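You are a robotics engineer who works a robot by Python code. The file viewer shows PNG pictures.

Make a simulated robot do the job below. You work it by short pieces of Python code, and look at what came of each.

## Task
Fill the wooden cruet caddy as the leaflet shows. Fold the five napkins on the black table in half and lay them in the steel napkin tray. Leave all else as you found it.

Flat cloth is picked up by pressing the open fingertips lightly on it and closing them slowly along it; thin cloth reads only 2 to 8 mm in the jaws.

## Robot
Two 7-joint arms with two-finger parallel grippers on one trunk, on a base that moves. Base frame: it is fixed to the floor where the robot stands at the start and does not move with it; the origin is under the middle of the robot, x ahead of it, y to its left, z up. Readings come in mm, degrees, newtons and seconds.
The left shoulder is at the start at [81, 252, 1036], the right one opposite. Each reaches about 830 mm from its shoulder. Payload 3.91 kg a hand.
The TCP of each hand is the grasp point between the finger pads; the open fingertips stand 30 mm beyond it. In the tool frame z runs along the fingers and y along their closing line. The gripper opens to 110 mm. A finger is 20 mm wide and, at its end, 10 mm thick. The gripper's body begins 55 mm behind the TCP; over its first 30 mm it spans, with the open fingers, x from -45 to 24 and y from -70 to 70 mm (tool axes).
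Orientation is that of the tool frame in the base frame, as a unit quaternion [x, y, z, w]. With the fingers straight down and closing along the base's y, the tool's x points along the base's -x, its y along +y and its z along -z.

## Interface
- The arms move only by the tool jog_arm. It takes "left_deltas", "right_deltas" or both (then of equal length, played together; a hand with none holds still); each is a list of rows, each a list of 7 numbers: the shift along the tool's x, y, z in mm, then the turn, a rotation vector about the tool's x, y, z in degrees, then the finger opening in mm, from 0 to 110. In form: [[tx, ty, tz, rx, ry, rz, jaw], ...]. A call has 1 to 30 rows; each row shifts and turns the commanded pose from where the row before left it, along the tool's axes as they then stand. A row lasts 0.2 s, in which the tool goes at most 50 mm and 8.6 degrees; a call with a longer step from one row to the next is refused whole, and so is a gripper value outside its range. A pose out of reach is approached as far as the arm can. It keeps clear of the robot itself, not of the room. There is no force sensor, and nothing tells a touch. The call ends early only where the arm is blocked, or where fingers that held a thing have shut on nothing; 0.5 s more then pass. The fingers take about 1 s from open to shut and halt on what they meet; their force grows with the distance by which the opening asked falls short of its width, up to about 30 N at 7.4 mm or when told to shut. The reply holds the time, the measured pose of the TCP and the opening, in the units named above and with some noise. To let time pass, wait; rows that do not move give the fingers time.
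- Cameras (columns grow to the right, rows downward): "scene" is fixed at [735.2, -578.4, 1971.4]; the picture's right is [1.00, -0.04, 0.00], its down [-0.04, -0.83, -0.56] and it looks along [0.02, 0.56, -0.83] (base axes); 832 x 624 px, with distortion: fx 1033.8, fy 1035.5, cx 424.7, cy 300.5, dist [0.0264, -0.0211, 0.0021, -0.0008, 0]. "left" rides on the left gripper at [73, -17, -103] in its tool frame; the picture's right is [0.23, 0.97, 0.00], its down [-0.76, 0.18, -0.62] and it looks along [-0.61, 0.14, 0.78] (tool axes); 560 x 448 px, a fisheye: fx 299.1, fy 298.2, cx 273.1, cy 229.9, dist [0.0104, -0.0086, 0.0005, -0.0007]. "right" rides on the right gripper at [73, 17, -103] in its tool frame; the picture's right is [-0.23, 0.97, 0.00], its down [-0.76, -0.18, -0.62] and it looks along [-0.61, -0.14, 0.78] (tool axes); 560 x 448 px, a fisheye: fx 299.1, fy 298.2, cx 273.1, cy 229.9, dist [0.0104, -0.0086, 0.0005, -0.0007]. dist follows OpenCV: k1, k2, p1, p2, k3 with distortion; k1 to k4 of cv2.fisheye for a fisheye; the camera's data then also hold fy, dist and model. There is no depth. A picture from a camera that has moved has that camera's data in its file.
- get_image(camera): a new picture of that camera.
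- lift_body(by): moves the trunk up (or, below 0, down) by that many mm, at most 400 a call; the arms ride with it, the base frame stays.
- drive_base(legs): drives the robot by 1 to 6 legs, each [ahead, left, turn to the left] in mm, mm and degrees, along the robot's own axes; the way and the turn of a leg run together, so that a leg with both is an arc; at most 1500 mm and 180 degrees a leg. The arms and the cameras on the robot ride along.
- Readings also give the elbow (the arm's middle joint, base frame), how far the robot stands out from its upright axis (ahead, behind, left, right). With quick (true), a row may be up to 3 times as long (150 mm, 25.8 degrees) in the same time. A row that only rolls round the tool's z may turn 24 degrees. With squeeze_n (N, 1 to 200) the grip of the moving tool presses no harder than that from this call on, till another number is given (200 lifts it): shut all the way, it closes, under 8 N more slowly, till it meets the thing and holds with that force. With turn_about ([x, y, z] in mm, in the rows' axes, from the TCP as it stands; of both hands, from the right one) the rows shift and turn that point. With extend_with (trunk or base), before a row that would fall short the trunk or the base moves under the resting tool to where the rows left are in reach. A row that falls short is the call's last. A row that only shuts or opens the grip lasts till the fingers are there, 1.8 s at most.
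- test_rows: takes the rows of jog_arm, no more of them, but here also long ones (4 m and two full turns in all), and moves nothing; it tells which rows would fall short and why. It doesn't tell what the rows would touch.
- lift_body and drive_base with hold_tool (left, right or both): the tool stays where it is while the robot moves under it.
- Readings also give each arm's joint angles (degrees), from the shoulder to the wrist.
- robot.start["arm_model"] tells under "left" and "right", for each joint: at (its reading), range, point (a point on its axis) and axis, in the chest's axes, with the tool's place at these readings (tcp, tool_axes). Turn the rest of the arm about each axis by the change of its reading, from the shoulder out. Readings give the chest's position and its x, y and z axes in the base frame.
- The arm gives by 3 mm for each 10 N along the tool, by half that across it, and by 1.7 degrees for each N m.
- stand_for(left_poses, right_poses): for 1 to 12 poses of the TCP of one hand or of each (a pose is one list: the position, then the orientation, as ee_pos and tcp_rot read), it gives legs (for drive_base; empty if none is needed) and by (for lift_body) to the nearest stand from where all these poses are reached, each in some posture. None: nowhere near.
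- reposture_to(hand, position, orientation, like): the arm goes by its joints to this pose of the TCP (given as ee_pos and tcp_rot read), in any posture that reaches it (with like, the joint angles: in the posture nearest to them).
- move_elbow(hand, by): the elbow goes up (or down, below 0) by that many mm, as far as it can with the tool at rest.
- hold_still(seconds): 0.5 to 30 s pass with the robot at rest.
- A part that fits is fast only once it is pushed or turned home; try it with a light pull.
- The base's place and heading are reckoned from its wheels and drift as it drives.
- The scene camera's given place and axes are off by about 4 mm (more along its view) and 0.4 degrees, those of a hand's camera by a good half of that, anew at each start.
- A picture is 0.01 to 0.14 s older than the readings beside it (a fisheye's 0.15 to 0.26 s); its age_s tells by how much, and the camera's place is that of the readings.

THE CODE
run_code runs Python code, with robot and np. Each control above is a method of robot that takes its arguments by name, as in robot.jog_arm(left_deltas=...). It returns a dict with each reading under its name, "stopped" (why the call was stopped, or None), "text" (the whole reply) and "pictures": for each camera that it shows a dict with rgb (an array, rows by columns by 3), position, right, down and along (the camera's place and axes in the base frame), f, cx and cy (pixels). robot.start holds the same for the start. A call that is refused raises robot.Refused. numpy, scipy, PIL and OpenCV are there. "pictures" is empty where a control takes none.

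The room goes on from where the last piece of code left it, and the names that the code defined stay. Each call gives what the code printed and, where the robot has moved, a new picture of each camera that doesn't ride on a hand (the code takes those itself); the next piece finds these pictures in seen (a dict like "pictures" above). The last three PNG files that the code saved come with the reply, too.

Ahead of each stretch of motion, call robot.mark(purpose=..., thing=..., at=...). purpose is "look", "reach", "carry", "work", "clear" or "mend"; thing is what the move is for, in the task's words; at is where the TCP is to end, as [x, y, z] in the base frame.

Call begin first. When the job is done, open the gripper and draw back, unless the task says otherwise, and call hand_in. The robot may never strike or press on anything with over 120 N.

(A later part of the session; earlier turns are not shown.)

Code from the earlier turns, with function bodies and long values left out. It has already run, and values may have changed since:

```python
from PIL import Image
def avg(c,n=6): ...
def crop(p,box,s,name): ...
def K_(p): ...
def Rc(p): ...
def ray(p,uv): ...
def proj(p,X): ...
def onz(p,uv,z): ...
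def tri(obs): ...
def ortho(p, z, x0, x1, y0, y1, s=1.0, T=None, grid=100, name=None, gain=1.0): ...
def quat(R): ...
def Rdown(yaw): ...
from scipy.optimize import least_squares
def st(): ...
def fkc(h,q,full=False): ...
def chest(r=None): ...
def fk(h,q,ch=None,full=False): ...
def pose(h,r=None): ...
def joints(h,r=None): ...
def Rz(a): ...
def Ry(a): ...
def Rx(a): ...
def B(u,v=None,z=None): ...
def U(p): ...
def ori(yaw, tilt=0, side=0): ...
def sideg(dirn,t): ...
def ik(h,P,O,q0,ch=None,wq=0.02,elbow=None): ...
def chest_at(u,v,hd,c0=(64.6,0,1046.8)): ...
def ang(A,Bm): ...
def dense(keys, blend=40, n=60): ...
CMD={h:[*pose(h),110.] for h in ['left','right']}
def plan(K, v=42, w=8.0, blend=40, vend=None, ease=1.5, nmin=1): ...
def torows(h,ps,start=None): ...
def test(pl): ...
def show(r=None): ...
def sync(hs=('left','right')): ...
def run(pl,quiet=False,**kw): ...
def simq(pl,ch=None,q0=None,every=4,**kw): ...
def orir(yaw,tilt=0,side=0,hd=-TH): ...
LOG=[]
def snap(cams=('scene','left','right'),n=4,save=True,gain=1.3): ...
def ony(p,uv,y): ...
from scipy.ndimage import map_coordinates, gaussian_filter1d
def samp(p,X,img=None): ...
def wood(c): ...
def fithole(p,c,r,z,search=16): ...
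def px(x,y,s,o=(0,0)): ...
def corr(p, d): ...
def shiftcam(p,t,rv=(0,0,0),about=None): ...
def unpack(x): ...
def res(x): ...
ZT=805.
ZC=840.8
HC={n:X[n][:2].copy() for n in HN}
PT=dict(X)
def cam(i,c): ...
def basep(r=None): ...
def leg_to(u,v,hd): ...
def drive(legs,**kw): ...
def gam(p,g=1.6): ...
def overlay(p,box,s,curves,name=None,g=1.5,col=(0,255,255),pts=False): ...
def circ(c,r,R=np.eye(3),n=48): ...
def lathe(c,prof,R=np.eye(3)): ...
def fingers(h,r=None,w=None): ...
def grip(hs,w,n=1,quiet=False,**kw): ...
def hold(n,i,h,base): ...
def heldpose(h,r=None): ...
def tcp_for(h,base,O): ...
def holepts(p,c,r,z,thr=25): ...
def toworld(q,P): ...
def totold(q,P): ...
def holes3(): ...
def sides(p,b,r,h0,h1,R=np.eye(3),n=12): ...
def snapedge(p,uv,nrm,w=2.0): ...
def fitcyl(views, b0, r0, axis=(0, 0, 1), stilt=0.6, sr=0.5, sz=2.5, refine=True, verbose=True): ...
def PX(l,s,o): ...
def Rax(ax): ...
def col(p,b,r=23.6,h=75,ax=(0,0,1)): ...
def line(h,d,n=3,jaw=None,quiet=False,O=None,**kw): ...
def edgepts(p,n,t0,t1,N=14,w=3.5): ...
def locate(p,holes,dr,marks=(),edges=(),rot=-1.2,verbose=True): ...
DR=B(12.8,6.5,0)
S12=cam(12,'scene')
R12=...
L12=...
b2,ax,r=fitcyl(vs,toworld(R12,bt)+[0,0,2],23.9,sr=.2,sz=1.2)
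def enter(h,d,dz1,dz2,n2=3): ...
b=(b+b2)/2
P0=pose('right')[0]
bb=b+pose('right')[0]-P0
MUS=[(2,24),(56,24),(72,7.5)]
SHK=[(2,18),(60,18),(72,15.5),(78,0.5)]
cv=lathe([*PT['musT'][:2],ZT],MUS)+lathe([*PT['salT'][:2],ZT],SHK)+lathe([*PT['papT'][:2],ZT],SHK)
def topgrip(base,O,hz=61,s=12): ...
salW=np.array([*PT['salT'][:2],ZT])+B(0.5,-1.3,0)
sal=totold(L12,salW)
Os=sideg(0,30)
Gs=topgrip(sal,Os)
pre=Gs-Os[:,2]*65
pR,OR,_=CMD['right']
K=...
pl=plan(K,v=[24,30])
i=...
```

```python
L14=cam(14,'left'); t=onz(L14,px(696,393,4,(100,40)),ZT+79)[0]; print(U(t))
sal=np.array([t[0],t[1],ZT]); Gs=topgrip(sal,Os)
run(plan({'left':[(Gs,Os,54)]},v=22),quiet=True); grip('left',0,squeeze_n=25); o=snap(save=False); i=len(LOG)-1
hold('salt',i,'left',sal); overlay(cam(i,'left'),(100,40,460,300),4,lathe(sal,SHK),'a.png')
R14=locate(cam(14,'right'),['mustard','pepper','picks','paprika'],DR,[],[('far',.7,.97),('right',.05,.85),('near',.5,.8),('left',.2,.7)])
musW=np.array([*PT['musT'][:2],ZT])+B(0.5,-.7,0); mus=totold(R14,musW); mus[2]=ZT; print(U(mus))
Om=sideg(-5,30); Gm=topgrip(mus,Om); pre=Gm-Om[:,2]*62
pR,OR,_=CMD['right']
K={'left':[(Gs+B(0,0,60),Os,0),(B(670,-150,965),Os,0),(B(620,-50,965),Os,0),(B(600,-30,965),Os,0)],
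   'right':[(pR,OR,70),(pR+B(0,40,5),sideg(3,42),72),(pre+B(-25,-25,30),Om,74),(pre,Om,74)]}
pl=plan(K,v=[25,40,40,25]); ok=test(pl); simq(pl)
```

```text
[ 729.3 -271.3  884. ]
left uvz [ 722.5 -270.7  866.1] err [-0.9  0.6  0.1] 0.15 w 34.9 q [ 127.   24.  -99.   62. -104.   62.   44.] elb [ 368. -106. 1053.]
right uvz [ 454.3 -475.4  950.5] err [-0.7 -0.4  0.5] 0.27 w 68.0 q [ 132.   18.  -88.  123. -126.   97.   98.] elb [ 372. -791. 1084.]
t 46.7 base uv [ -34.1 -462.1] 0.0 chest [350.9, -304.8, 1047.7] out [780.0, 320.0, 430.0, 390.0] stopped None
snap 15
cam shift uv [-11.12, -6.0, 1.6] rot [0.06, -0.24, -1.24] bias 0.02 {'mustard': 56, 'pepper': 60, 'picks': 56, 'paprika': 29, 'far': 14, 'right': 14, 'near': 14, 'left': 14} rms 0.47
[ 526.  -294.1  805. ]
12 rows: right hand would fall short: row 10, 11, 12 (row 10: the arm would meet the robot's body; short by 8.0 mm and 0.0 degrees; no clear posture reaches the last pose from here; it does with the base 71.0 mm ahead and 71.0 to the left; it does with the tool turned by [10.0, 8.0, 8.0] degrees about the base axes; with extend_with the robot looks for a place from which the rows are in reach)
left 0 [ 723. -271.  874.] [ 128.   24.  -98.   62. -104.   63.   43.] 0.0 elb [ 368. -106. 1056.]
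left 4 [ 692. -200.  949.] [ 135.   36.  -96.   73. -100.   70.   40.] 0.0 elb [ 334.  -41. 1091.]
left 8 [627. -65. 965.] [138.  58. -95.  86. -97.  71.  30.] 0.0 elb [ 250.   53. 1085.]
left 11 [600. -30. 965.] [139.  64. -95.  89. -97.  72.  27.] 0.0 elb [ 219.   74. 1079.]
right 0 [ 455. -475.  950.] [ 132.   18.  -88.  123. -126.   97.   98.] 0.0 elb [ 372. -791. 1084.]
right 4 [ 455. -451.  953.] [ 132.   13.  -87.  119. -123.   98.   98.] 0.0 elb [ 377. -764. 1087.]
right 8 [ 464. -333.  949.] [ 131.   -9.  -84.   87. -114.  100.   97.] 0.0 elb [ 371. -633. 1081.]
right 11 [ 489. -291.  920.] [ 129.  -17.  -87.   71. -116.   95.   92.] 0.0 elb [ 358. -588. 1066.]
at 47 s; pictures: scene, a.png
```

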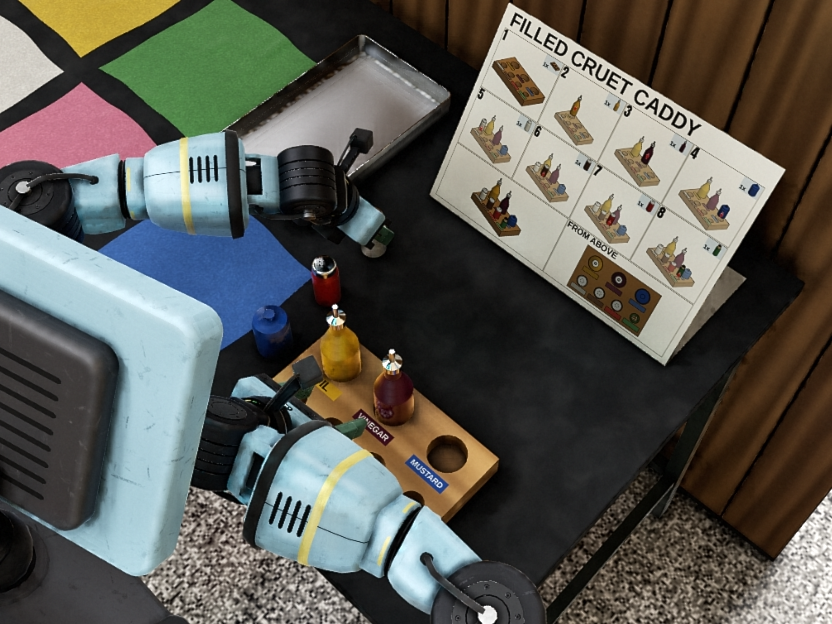

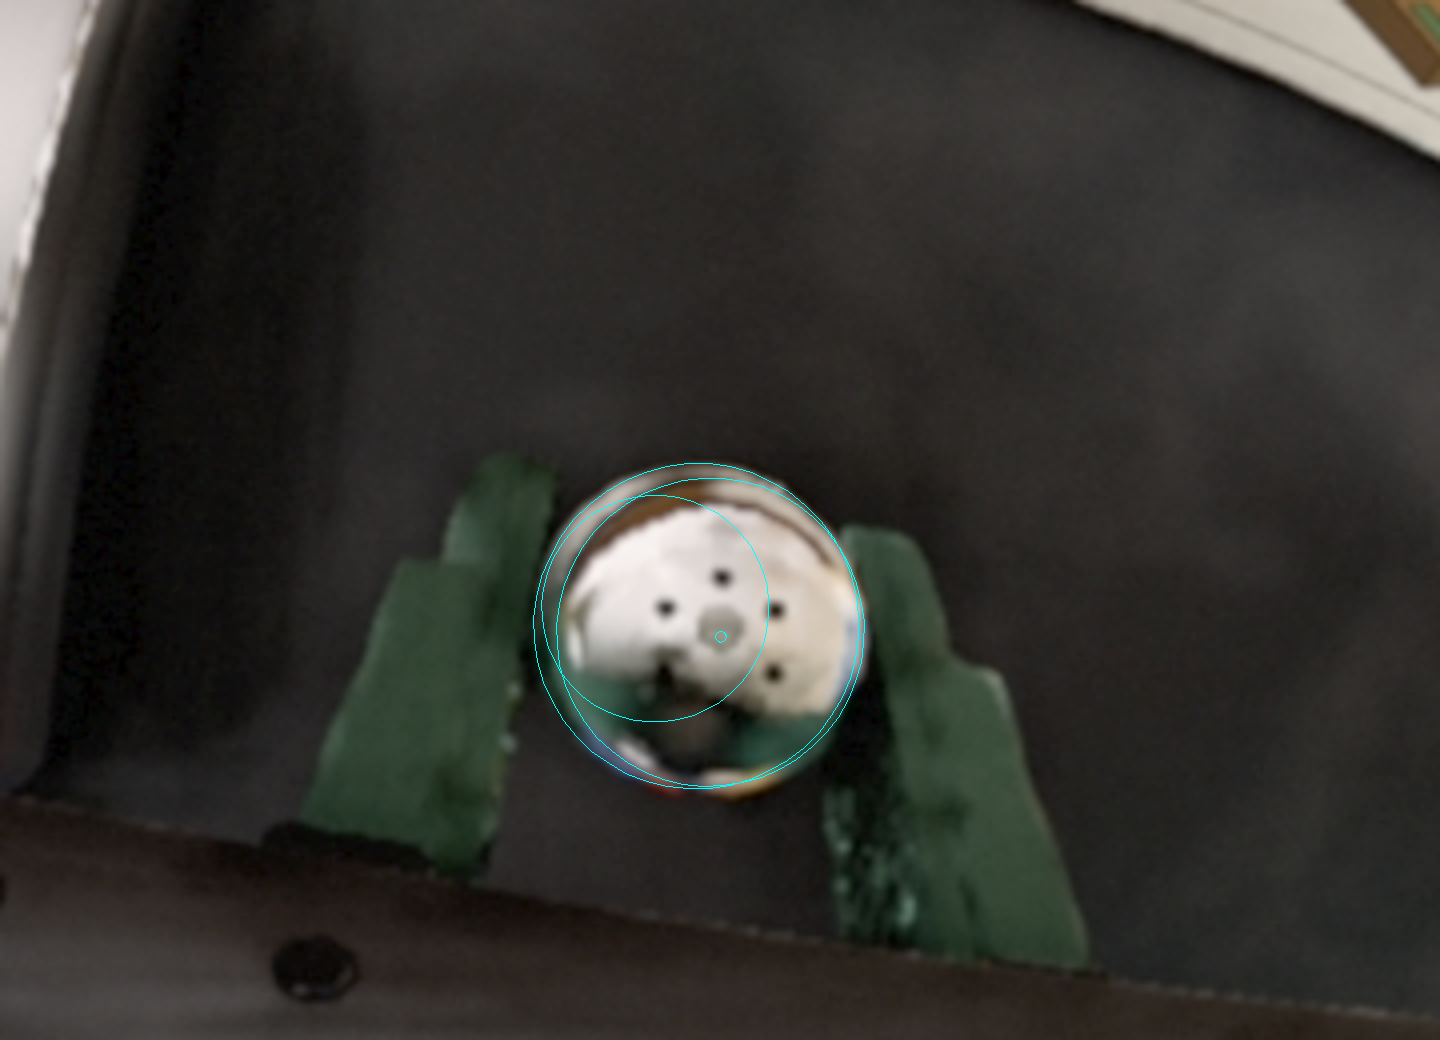

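```python
ch=chest_at(-34,-352,0); print(ik('right',Gm,Om,joints('right'),ch),ik('right',pre,Om,joints('right'),ch))
robot.mark(purpose='carry',thing='salt shaker',at=B(620,-60,965).round().tolist())
pl=plan({'left':[(Gs+B(-3,0,60),Os,0),(B(670,-220,965),Os,0),(B(620,-170,965),Os,0)]},v=[25,40,35])
if test(pl): run(pl,quiet=True)
robot.mark(purpose='reach',thing='mustard jar',at=Gm.round().tolist())
drive([[0,110,0]]); o=snap(save=False); i=len(LOG)-1
R16=locate(cam(i,'right'),['mustard','pepper','picks','paprika','salt'],DR,[],[('near',.6,.95),('left',.2,.5)])
mus=totold(R16,musW); mus[2]=ZT; print(U(mus))
overlay(R16,(0,0,560,330),2.5,holes3()+lathe(musW,MUS),'right.png')
Gm=topgrip(mus,Om); pre=Gm-Om[:,2]*62
pR,OR,_=CMD['right']
pl=plan({'right':[(pre+B(-25,-10,28),Om,74),(pre,Om,74),(Gm,Om,68)]},v=[36,25,22]); test(pl)
```

```text
(array([ 123.1,    2.9,  -90.1,   90.2, -120.7,   91.1,   92.1]), np.float64(0.007118232735772708)) (array([ 127.8,    2.7,  -85.9,   95.3, -115.5,   97.3,   94.9]), np.float64(0.0065080099750432895))
8 rows: every row is in reach
left uvz [620.1 -57.8 965. ] err [0. 0. 0.] 0.0 w 34.9 q [ 140.   49.  -97.   93. -101.   73.   46.] elb [ 285.  132. 1099.]
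right uvz [ 454.7 -363.8  950.6] err [0. 0. 0.] 0.0 w 68.0 q [ 132.   18.  -88.  123. -126.   97.   98.] elb [ 372. -680. 1084.]
t 50.8 base uv [ -31.3 -354.7] -0.2 chest [272.3, -225.3, 1047.6] out [680.0, 320.0, 560.0, 390.0] stopped None
snap 16
cam shift uv [-10.95, -9.88, 2.24] rot [0.08, -0.2, -1.32] bias 0.01 {'mustard': 55, 'pepper': 24, 'picks': 56, 'paprika': 58, 'salt': 57, 'near': 13, 'left': 14} rms 0.7
[ 525.5 -290.3  805. ]
9 rows: every row is in reach
at 51 s; pictures: scene, right.png
```

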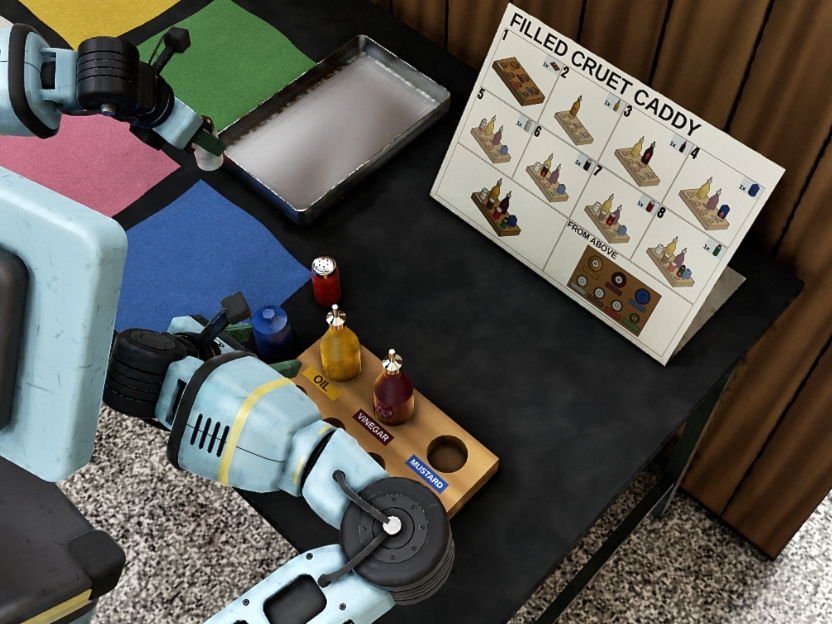

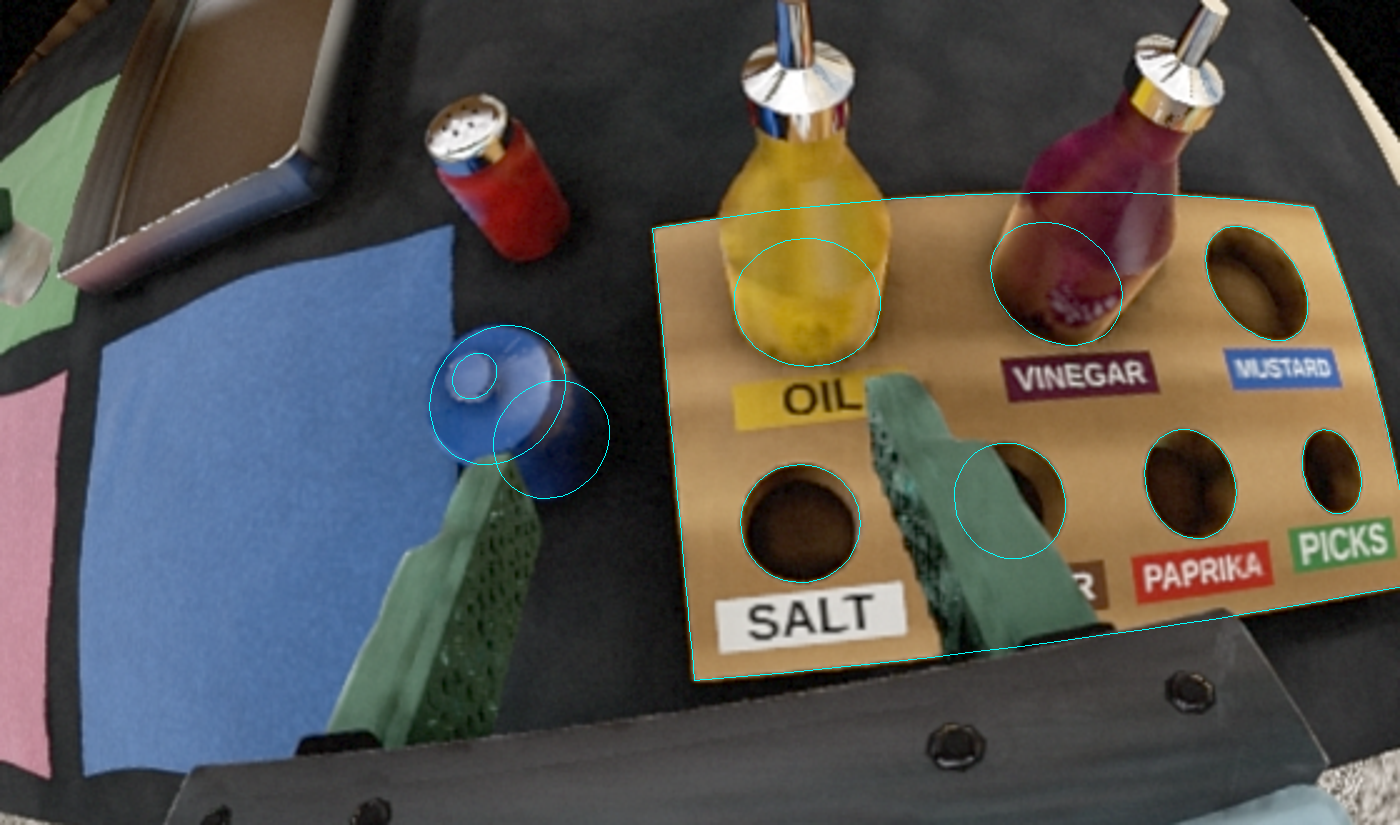

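```python
run(pl,quiet=True); grip('right',0,squeeze_n=25); o=snap(save=False); i=len(LOG)-1
hold('mus',i,'right',mus); overlay(cam(i,'right'),(0,0,560,330),2.5,lathe(mus,MUS),'right.png')
hM=totold(R16,[*HC['mustard'],ZC]); print(U(hM))
Op=sideg(22,30); T=tcp_for('right',hM+[0,0,8],Op)
K={'right':[(Gm+B(-4,2,50),Om,0,20),(B(465,-315,935),Om,0),(B(460,-540,935),sideg(15,30),0),(T+B(-10,-4,16),Op,0,15),(T,Op,0)]}
pl=plan(K,v=[22,35,42,35,15]); ok=test(pl); simq(pl)
```

```text
left uvz [620.  -57.9 965.2] err [-0.1 -0.1  0.2] 0.0 w 34.9 q [ 140.   49.  -97.   93. -101.   73.   46.] elb [ 284.  132. 1099.]
right uvz [ 519.7 -289.9  865.9] err [ 0.2 -0.2 -0.1] 0.22 w 46.8 q [ 123.    2.  -90.   90. -120.   91.   93.] elb [ 384. -587. 1033.]
t 54.1 base uv [ -31.3 -354.4] -0.2 chest [272.3, -225.4, 1047.6] out [680.0, 320.0, 560.0, 310.0] stopped None
snap 17
[ 554.4 -572.8  838.4]
15 rows: every row is in reach
right 0 [ 519. -290.  872.] [ 124.    2.  -90.   90. -120.   92.   93.] 0.0 elb [ 384. -587. 1037.]
right 4 [ 469. -327.  933.] [ 129.    9.  -84.  106. -113.  100.   97.] 0.0 elb [ 382. -627. 1069.]
right 8 [ 461. -484.  935.] [ 127.   41.  -81.  127. -111.   90.   74.] 0.0 elb [ 319. -802. 1055.]
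right 12 [ 539. -578.  921.] [ 123.   54.  -80.  113. -105.   75.   38.] 0.0 elb [ 268. -857. 1037.]
right 14 [ 549. -575.  907.] [ 121.   53.  -81.  111. -107.   73.   37.] 0.0 elb [ 273. -853. 1032.]
at 54 s; pictures: scene, right.png
```

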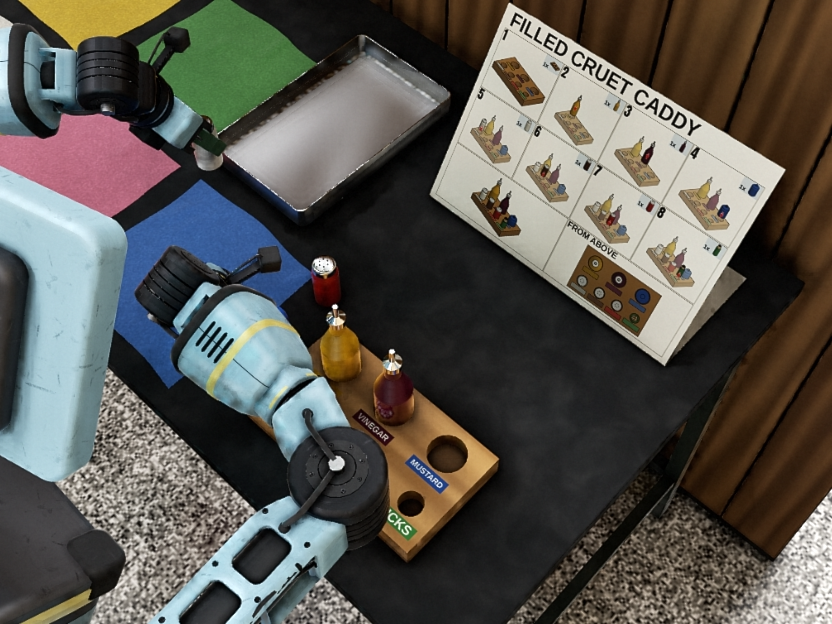

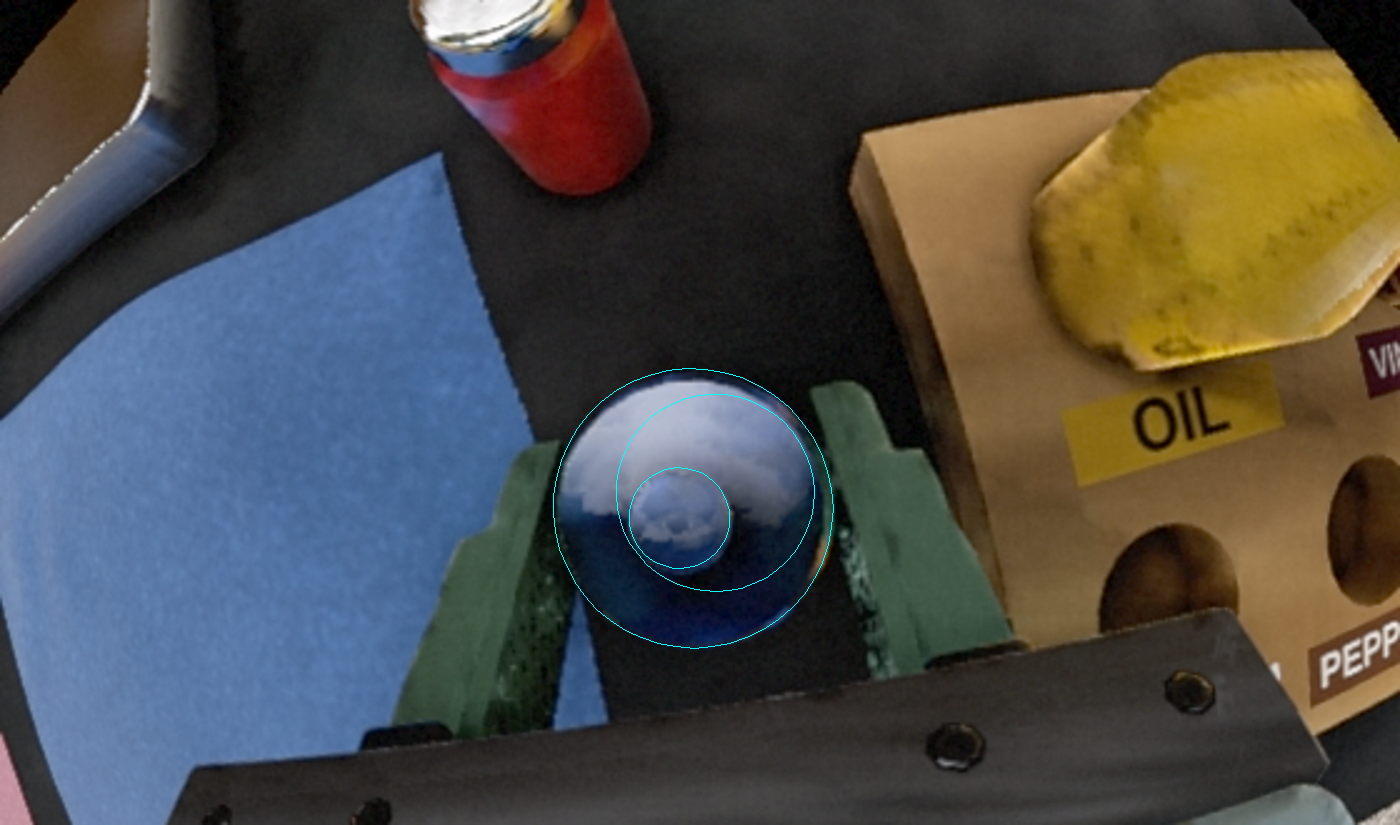

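```python
T=tcp_for('right',hM+[0,0,11],Op); pL,OL,_=CMD['left']
K={'right':[(Gm+B(-4,2,50),Om,0,20),(B(465,-315,935),Om,0),(B(460,-540,935),sideg(15,30),0),(T+B(-10,-4,16),Op,0,15),(T,Op,0)],
   'left':[(pL,OL,0),(pL,OL,0),(B(560,-110,965),sideg(-4,30),0),(B(450,-255,950),sideg(-10,30),0),(B(428,-290,945),sideg(-12,30),0)]}
pl=plan(K,v=[22,35,42,38,18])
if test(pl):
    robot.mark(purpose='carry',thing='mustard jar',at=(T-[0,0,33]).round().tolist())
    run(pl); o=snap(n=8)
```

```text
18 rows: every row is in reach
left uvz [ 427.7 -290.4  945.4] err [-0.3 -0.4  0.4] 0.16 w 34.9 q [ 142.   30.  -94.  127. -104.   83.   88.] elb [ 341.   37. 1129.]
right uvz [ 549.2 -575.1  910. ] err [ 0.2  0.2 -0.3] 0.22 w 46.8 q [ 122.   53.  -81.  111. -106.   74.   37.] elb [ 275. -852. 1033.]
t 58.2 base uv [ -31.3 -354.4] -0.2 chest [272.5, -225.3, 1047.1] out [610.0, 320.0, 450.0, 570.0] stopped None
snap 18
at 58 s; pictures: scene, left.png, right.png
```

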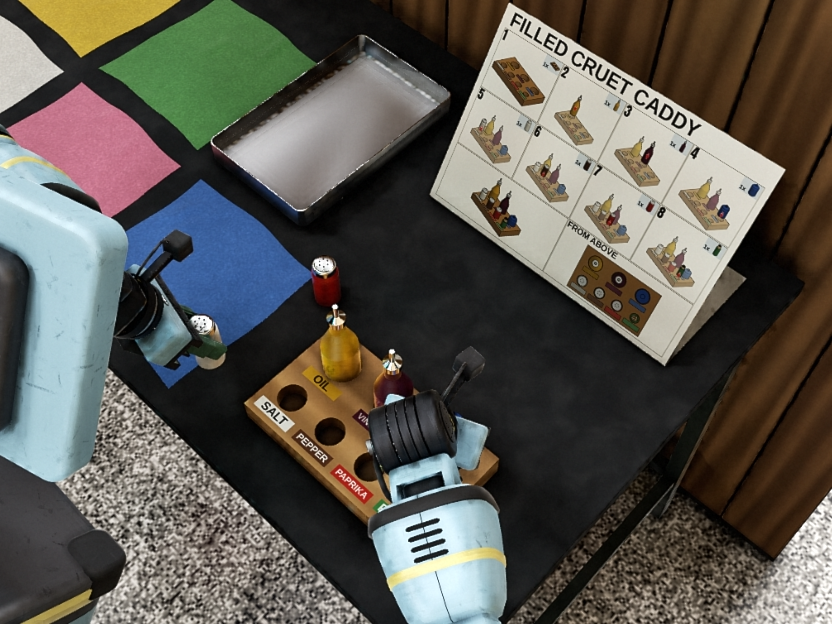

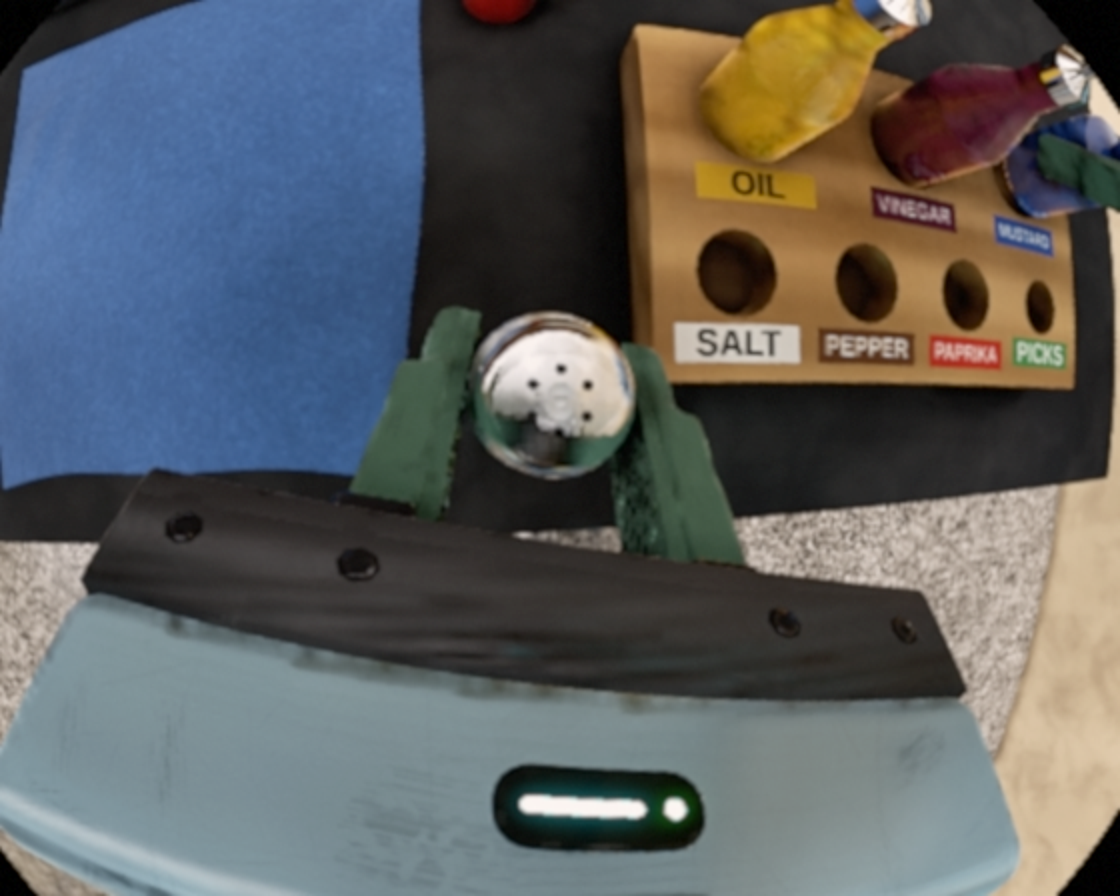

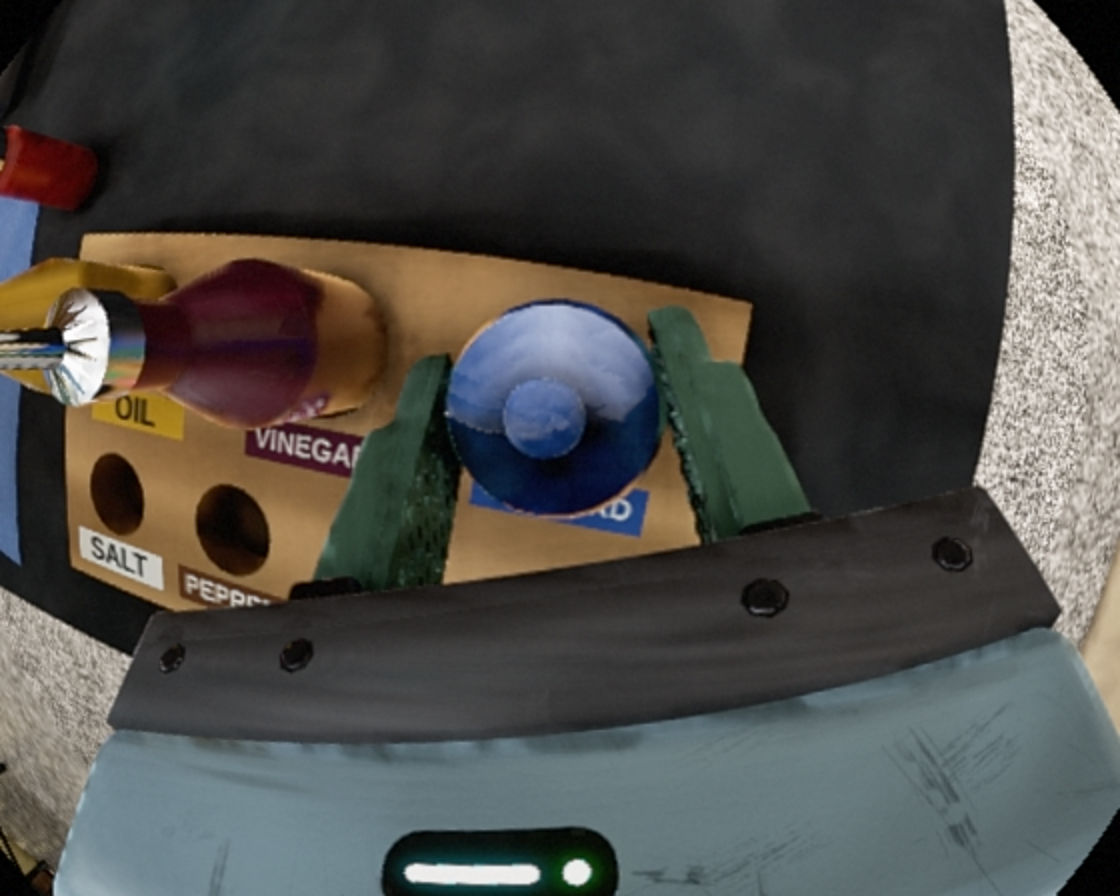

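```python
DR=B(11.5,10,0)
R18=locate(cam(18,'right'),['salt','pepper'],DR,[],[('far',.05,.5),('far',.5,.97),('right',.03,.2),('left',.55,.95),('near',.75,.97)])
L18=locate(cam(18,'left'),['salt','pepper','paprika','picks'],DR,[],[('far',.03,.15),('right',.5,.95),('left',.1,.9),('near',.05,.9)])
def topcircle(p,c,r,z,angs=None,w=2.5,verbose=True):
    a=np.radians(np.arange(0,360,5) if angs is None else angs); c=np.array(c[:2],float)
    for it in range(3):
        E=np.c_[np.cos(a),np.sin(a)]; rr=np.arange(r-w,r+w+.01,.1); X=c+rr[None,:,None]*E[:,None,:]
        s=samp(p,np.concatenate([X,np.full(X.shape[:-1]+(1,),z)],-1)); g=np.linalg.norm(gaussian_filter1d(s,3,axis=1,order=1,mode='nearest'),axis=2)
        j=g.argmax(1); ok=(j>2)&(j<len(rr)-3)&(g.max(1)>1); Q=X[np.arange(len(a)),j][ok]
        f=least_squares(lambda x:np.linalg.norm(Q-x[:2],axis=1)-x[2],[*c,r],loss='cauchy',f_scale=.2); c=f.x[:2]; r=f.x[2]; w=max(1.2,w*.6)
    if verbose: print('circle',U([*c,z]).round(2).tolist(),'r',round(r,2),'n',len(Q),'mad',np.median(np.abs(f.fun)).round(2))
    return np.array([*c,z]),r
bt,Rb=heldpose('right'); b=toworld(R18,bt); print('via R',U(b),'via L',U(toworld(L18,bt)),'hole',U([*HC['mustard'],ZC]))
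c,rr=topcircle(R18,b,23.8,b[2]+56); k,rk=topcircle(R18,b,7.7,b[2]+72,w=1.5)
overlay(R18,(150,100,400,300),6,holes3()+[circ(c,rr),circ(k,rk)],'a.png')
bh=np.array([*HC['mustard'],b[2]+2]); overlay(L18,(450,30,560,170),9,holes3()+col(L18,bh,24,54),'b.png')
```

```text
cam shift uv [-12.34, -8.4, -0.21] rot [-0.19, 0.11, -1.24] bias 0.03 {'salt': 59, 'pepper': 60, 'far': 14, 'right': 12, 'left': 13, 'near': 14} rms 0.77
cam shift uv [-13.89, -7.62, -1.58] rot [0.07, 0.38, -1.38] bias -0.27 {'salt': 57, 'pepper': 60, 'paprika': 57, 'picks': 54, 'far': 14, 'right': 14, 'left': 14, 'near': 14} rms 0.56
via R [ 540.2 -581.2  849. ] via L [ 538.4 -580.4  847. ] hole [ 541.5 -582.7  840.8]
circle [539.76, -580.99, 904.99] r 22.76 n 68 mad 0.18
circle [539.91, -581.46, 920.99] r 7.61 n 72 mad 0.1
at 58 s; pictures: a.png, b.png
```

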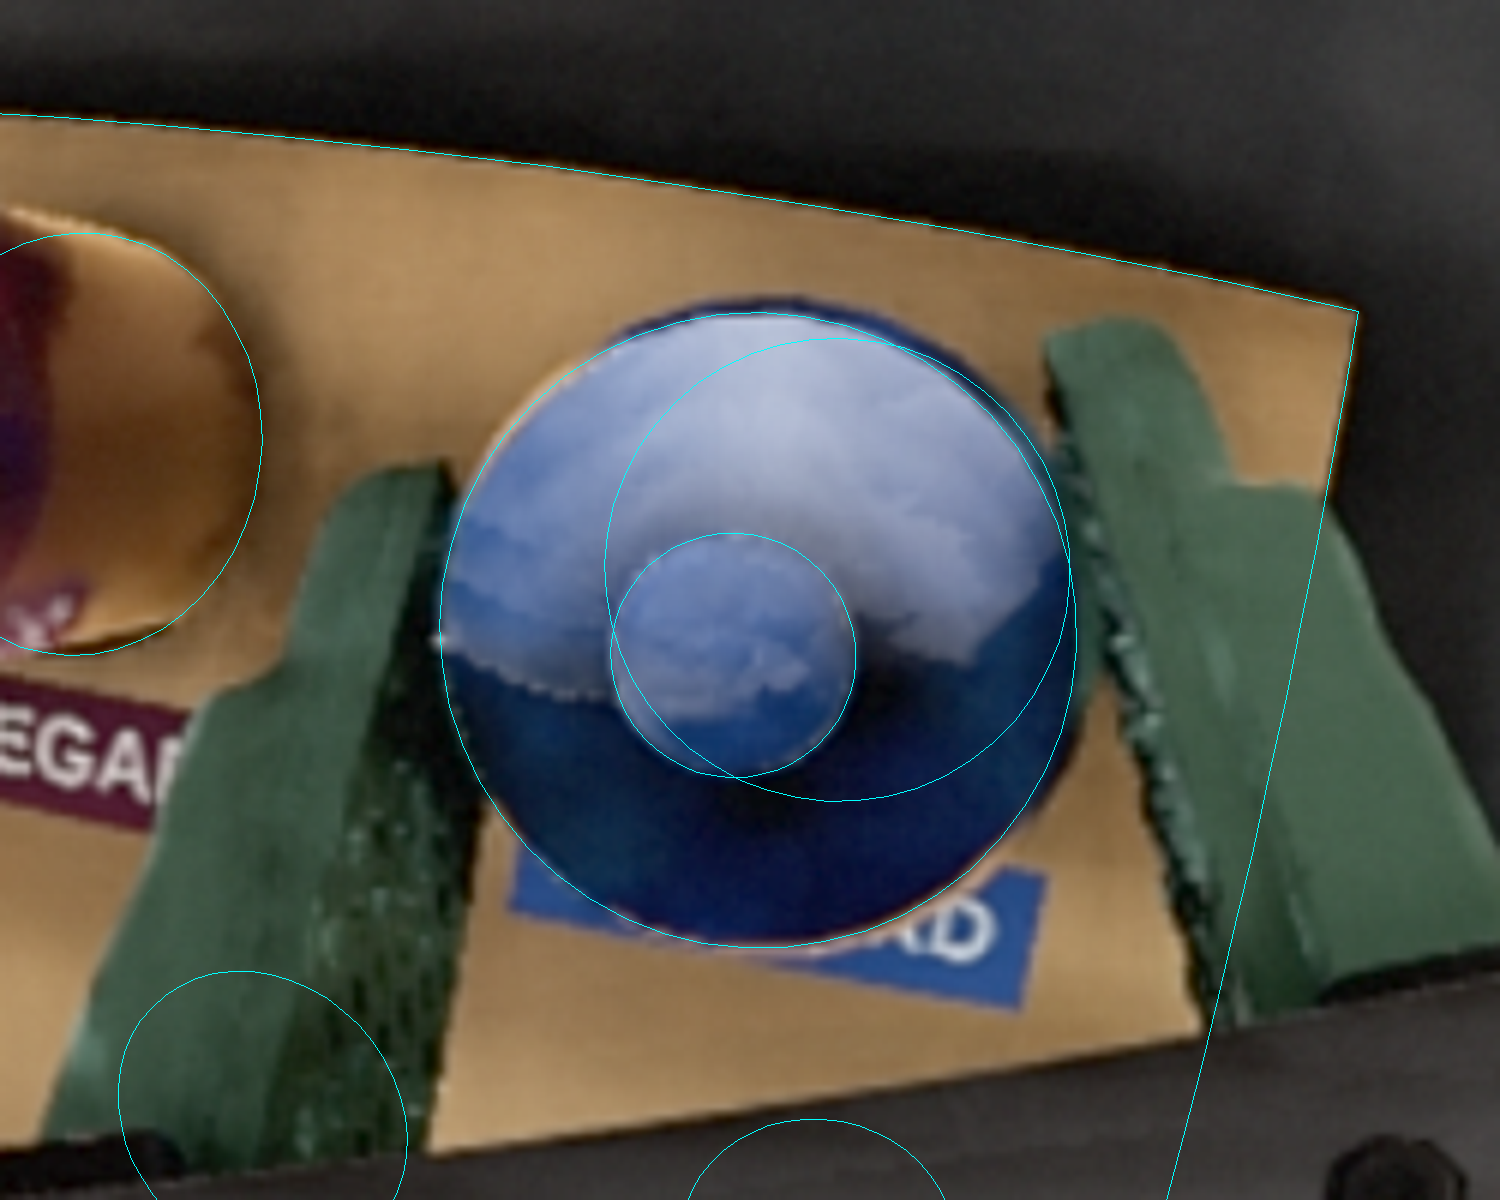

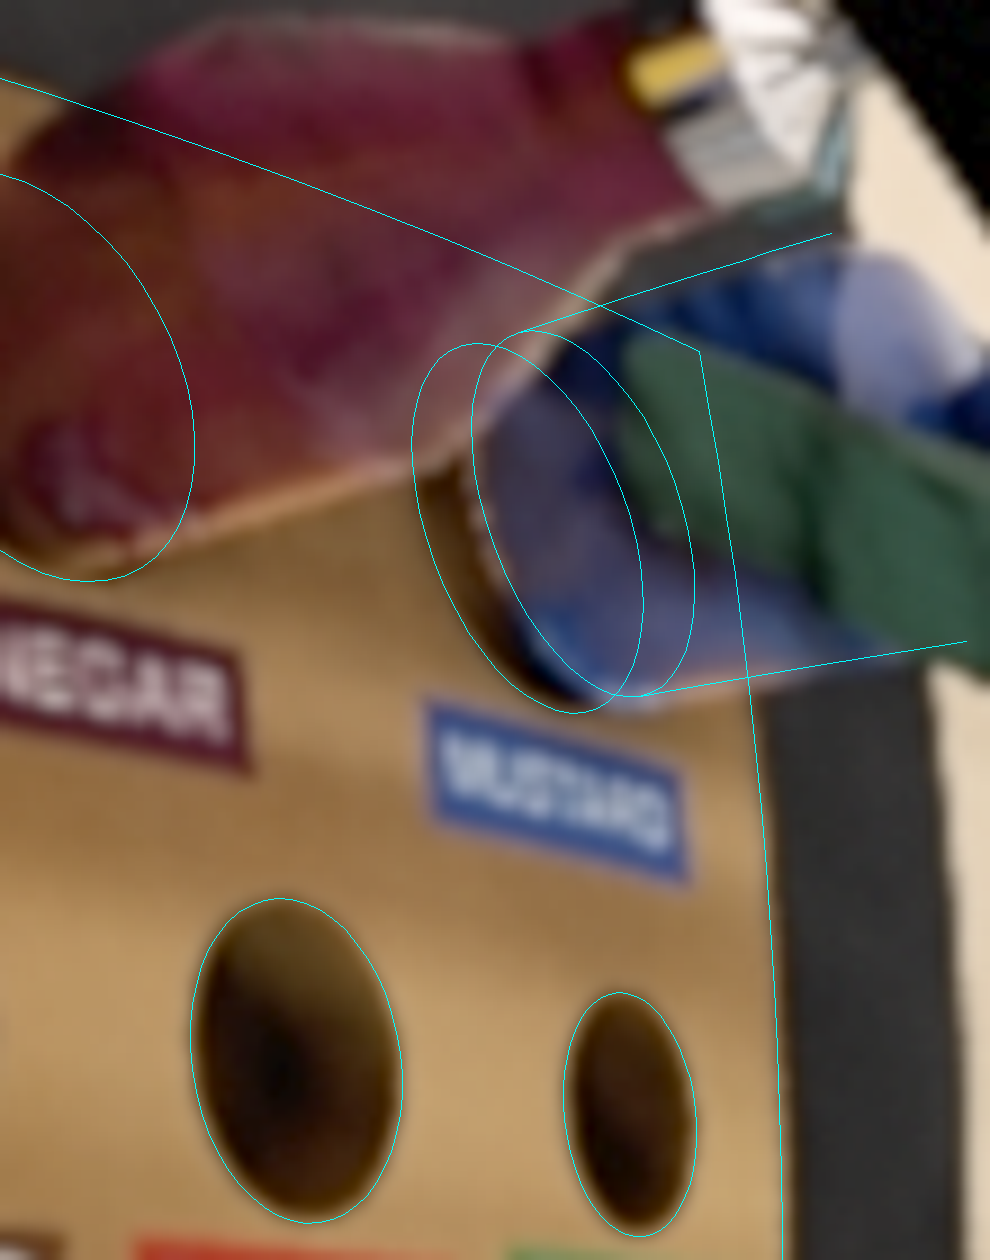

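```python
P0=pose('right')[0]
enter('right',B(1.65,-1.3,0),3.5,10.5); o=snap(cams=('left','right'),save=False); i=len(LOG)-1
print(U(pose('right')[0]-P0))
a=overlay(cam(i,'right'),(150,100,400,300),4,[]); c_=overlay(cam(i,'left'),(450,30,560,170),5.7,[])
M=Image.new('RGB',(1630,800)); M.paste(a,(0,0)); M.paste(c_,(1000,0)); M.save('a.png')
```

```text
left uvz [ 427.9 -290.2  945.5] err [-0.1 -0.2  0.5] 0.16 w 34.9 q [ 142.   30.  -94.  127. -104.   83.   88.] elb [ 341.   37. 1129.]
right uvz [ 550.4 -577.1  896.3] err [-0.2 -0.5 -0. ] 0.22 w 46.8 q [ 120.   53.  -81.  111. -108.   72.   37.] elb [ 273. -853. 1027.]
t 59.5 base uv [ -31.3 -354.4] -0.2 chest [272.5, -225.3, 1047.1] out [620.0, 320.0, 450.0, 570.0] stopped None
snap 19
[  1.2  -2.  -13.7]
at 60 s; pictures: scene, a.png
```

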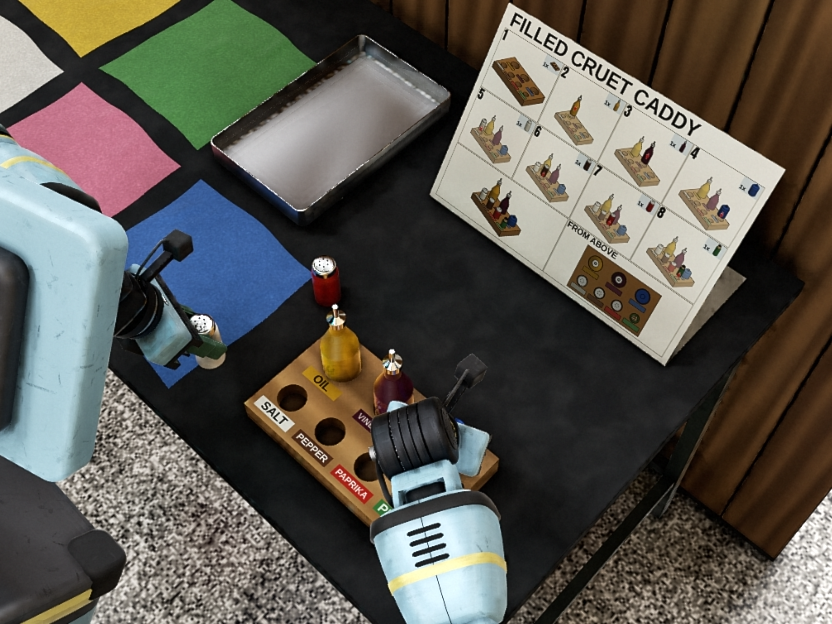

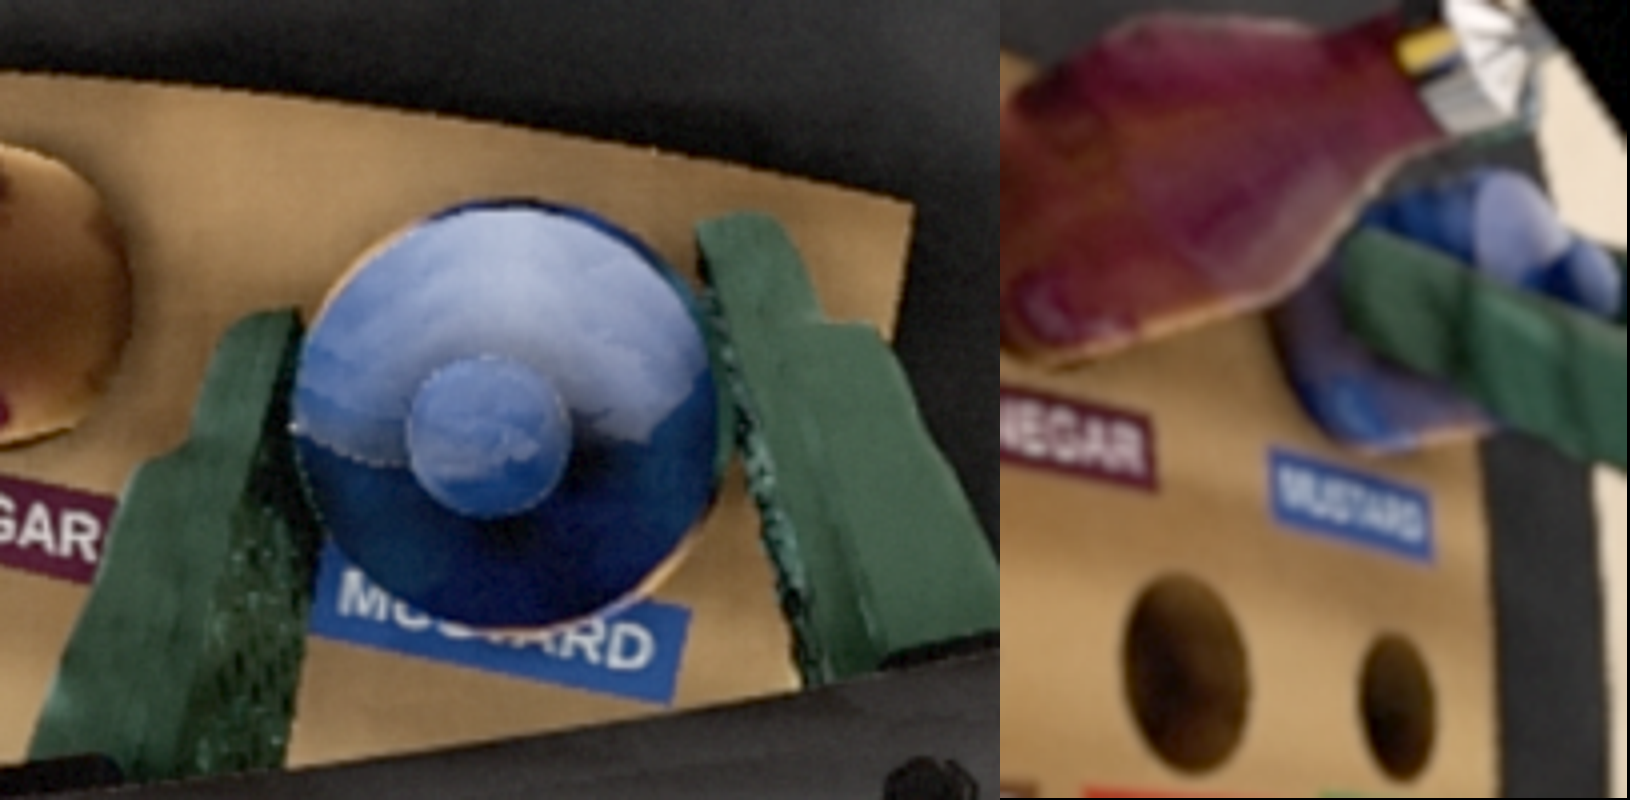

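```python
line('right',[0,0,-18.5],4)
print('z err',(pose('right')[0]-CMD['right'][0])[2])
```

```text
left uvz [ 427.8 -290.1  945.4] err [-0.2 -0.1  0.4] 0.16 w 34.9 q [ 142.   30.  -94.  127. -104.   83.   88.] elb [ 341.   37. 1130.]
right uvz [ 550.5 -577.1  879. ] err [-0.1 -0.5  1.2] 0.13 w 46.8 q [ 119.   53.  -83.  111. -110.   70.   38.] elb [ 271. -854. 1022.]
t 60.6 base uv [ -31.3 -354.4] -0.2 chest [272.2, -225.6, 1048.5] out [620.0, 320.0, 450.0, 570.0] stopped None
z err 1.177745731681057
at 61 s; pictures: scene
```

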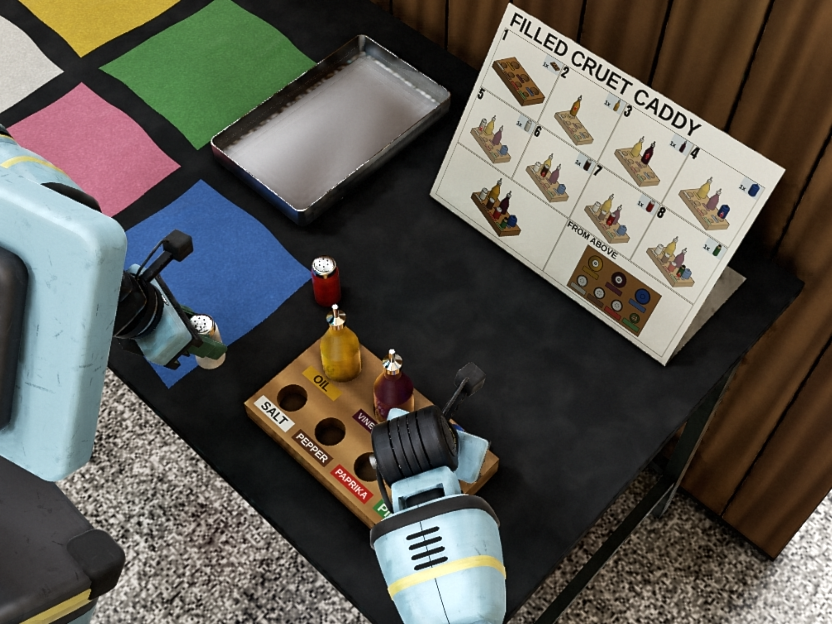

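```python
robot.mark(purpose='clear',thing='mustard jar',at=B(480,-590,990).round().tolist())
grip('right',64,quiet=True)
hS=totold(L18,[*HC['salt'],ZC]); print(U(hS))
Os=sideg(-5,30); T=tcp_for('left',[hS[0],hS[1],ZC+9],Os)
pR,OR,_=CMD['right']
K={'right':[(pR-OR[:,2]*65,OR,64),(B(480,-595,990),sideg(15,32),62)],
   'left':[(T+B(-6,8,22),Os,0),(T,Os,0)]}
pl=plan(K,v=[28,20])
if test(pl):
    robot.mark(purpose='carry',thing='salt shaker',at=(T-[0,0,32]).round().tolist())
    run(pl); o=snap(n=8)
```

```text
[ 479.1 -384.1  841.6]
9 rows: every row is in reach
left uvz [ 472.1 -382.9  911.1] err [-0.1 -0.   0.2] 0.34 w 34.9 q [ 138.   11.  -97.  108. -108.   83.   94.] elb [ 375.  -68. 1113.]
right uvz [ 479.6 -595.5  989.5] err [-0.4 -0.5 -0.5] 0.24 w 60.8 q [132.  61. -77. 124. -99.  83.  49.] elb [ 235. -880. 1068.]
t 63.8 base uv [ -31.3 -354.4] -0.2 chest [272.6, -225.4, 1045.4] out [540.0, 320.0, 340.0, 600.0] stopped None
snap 20
at 64 s; pictures: scene, left.png, right.png
```

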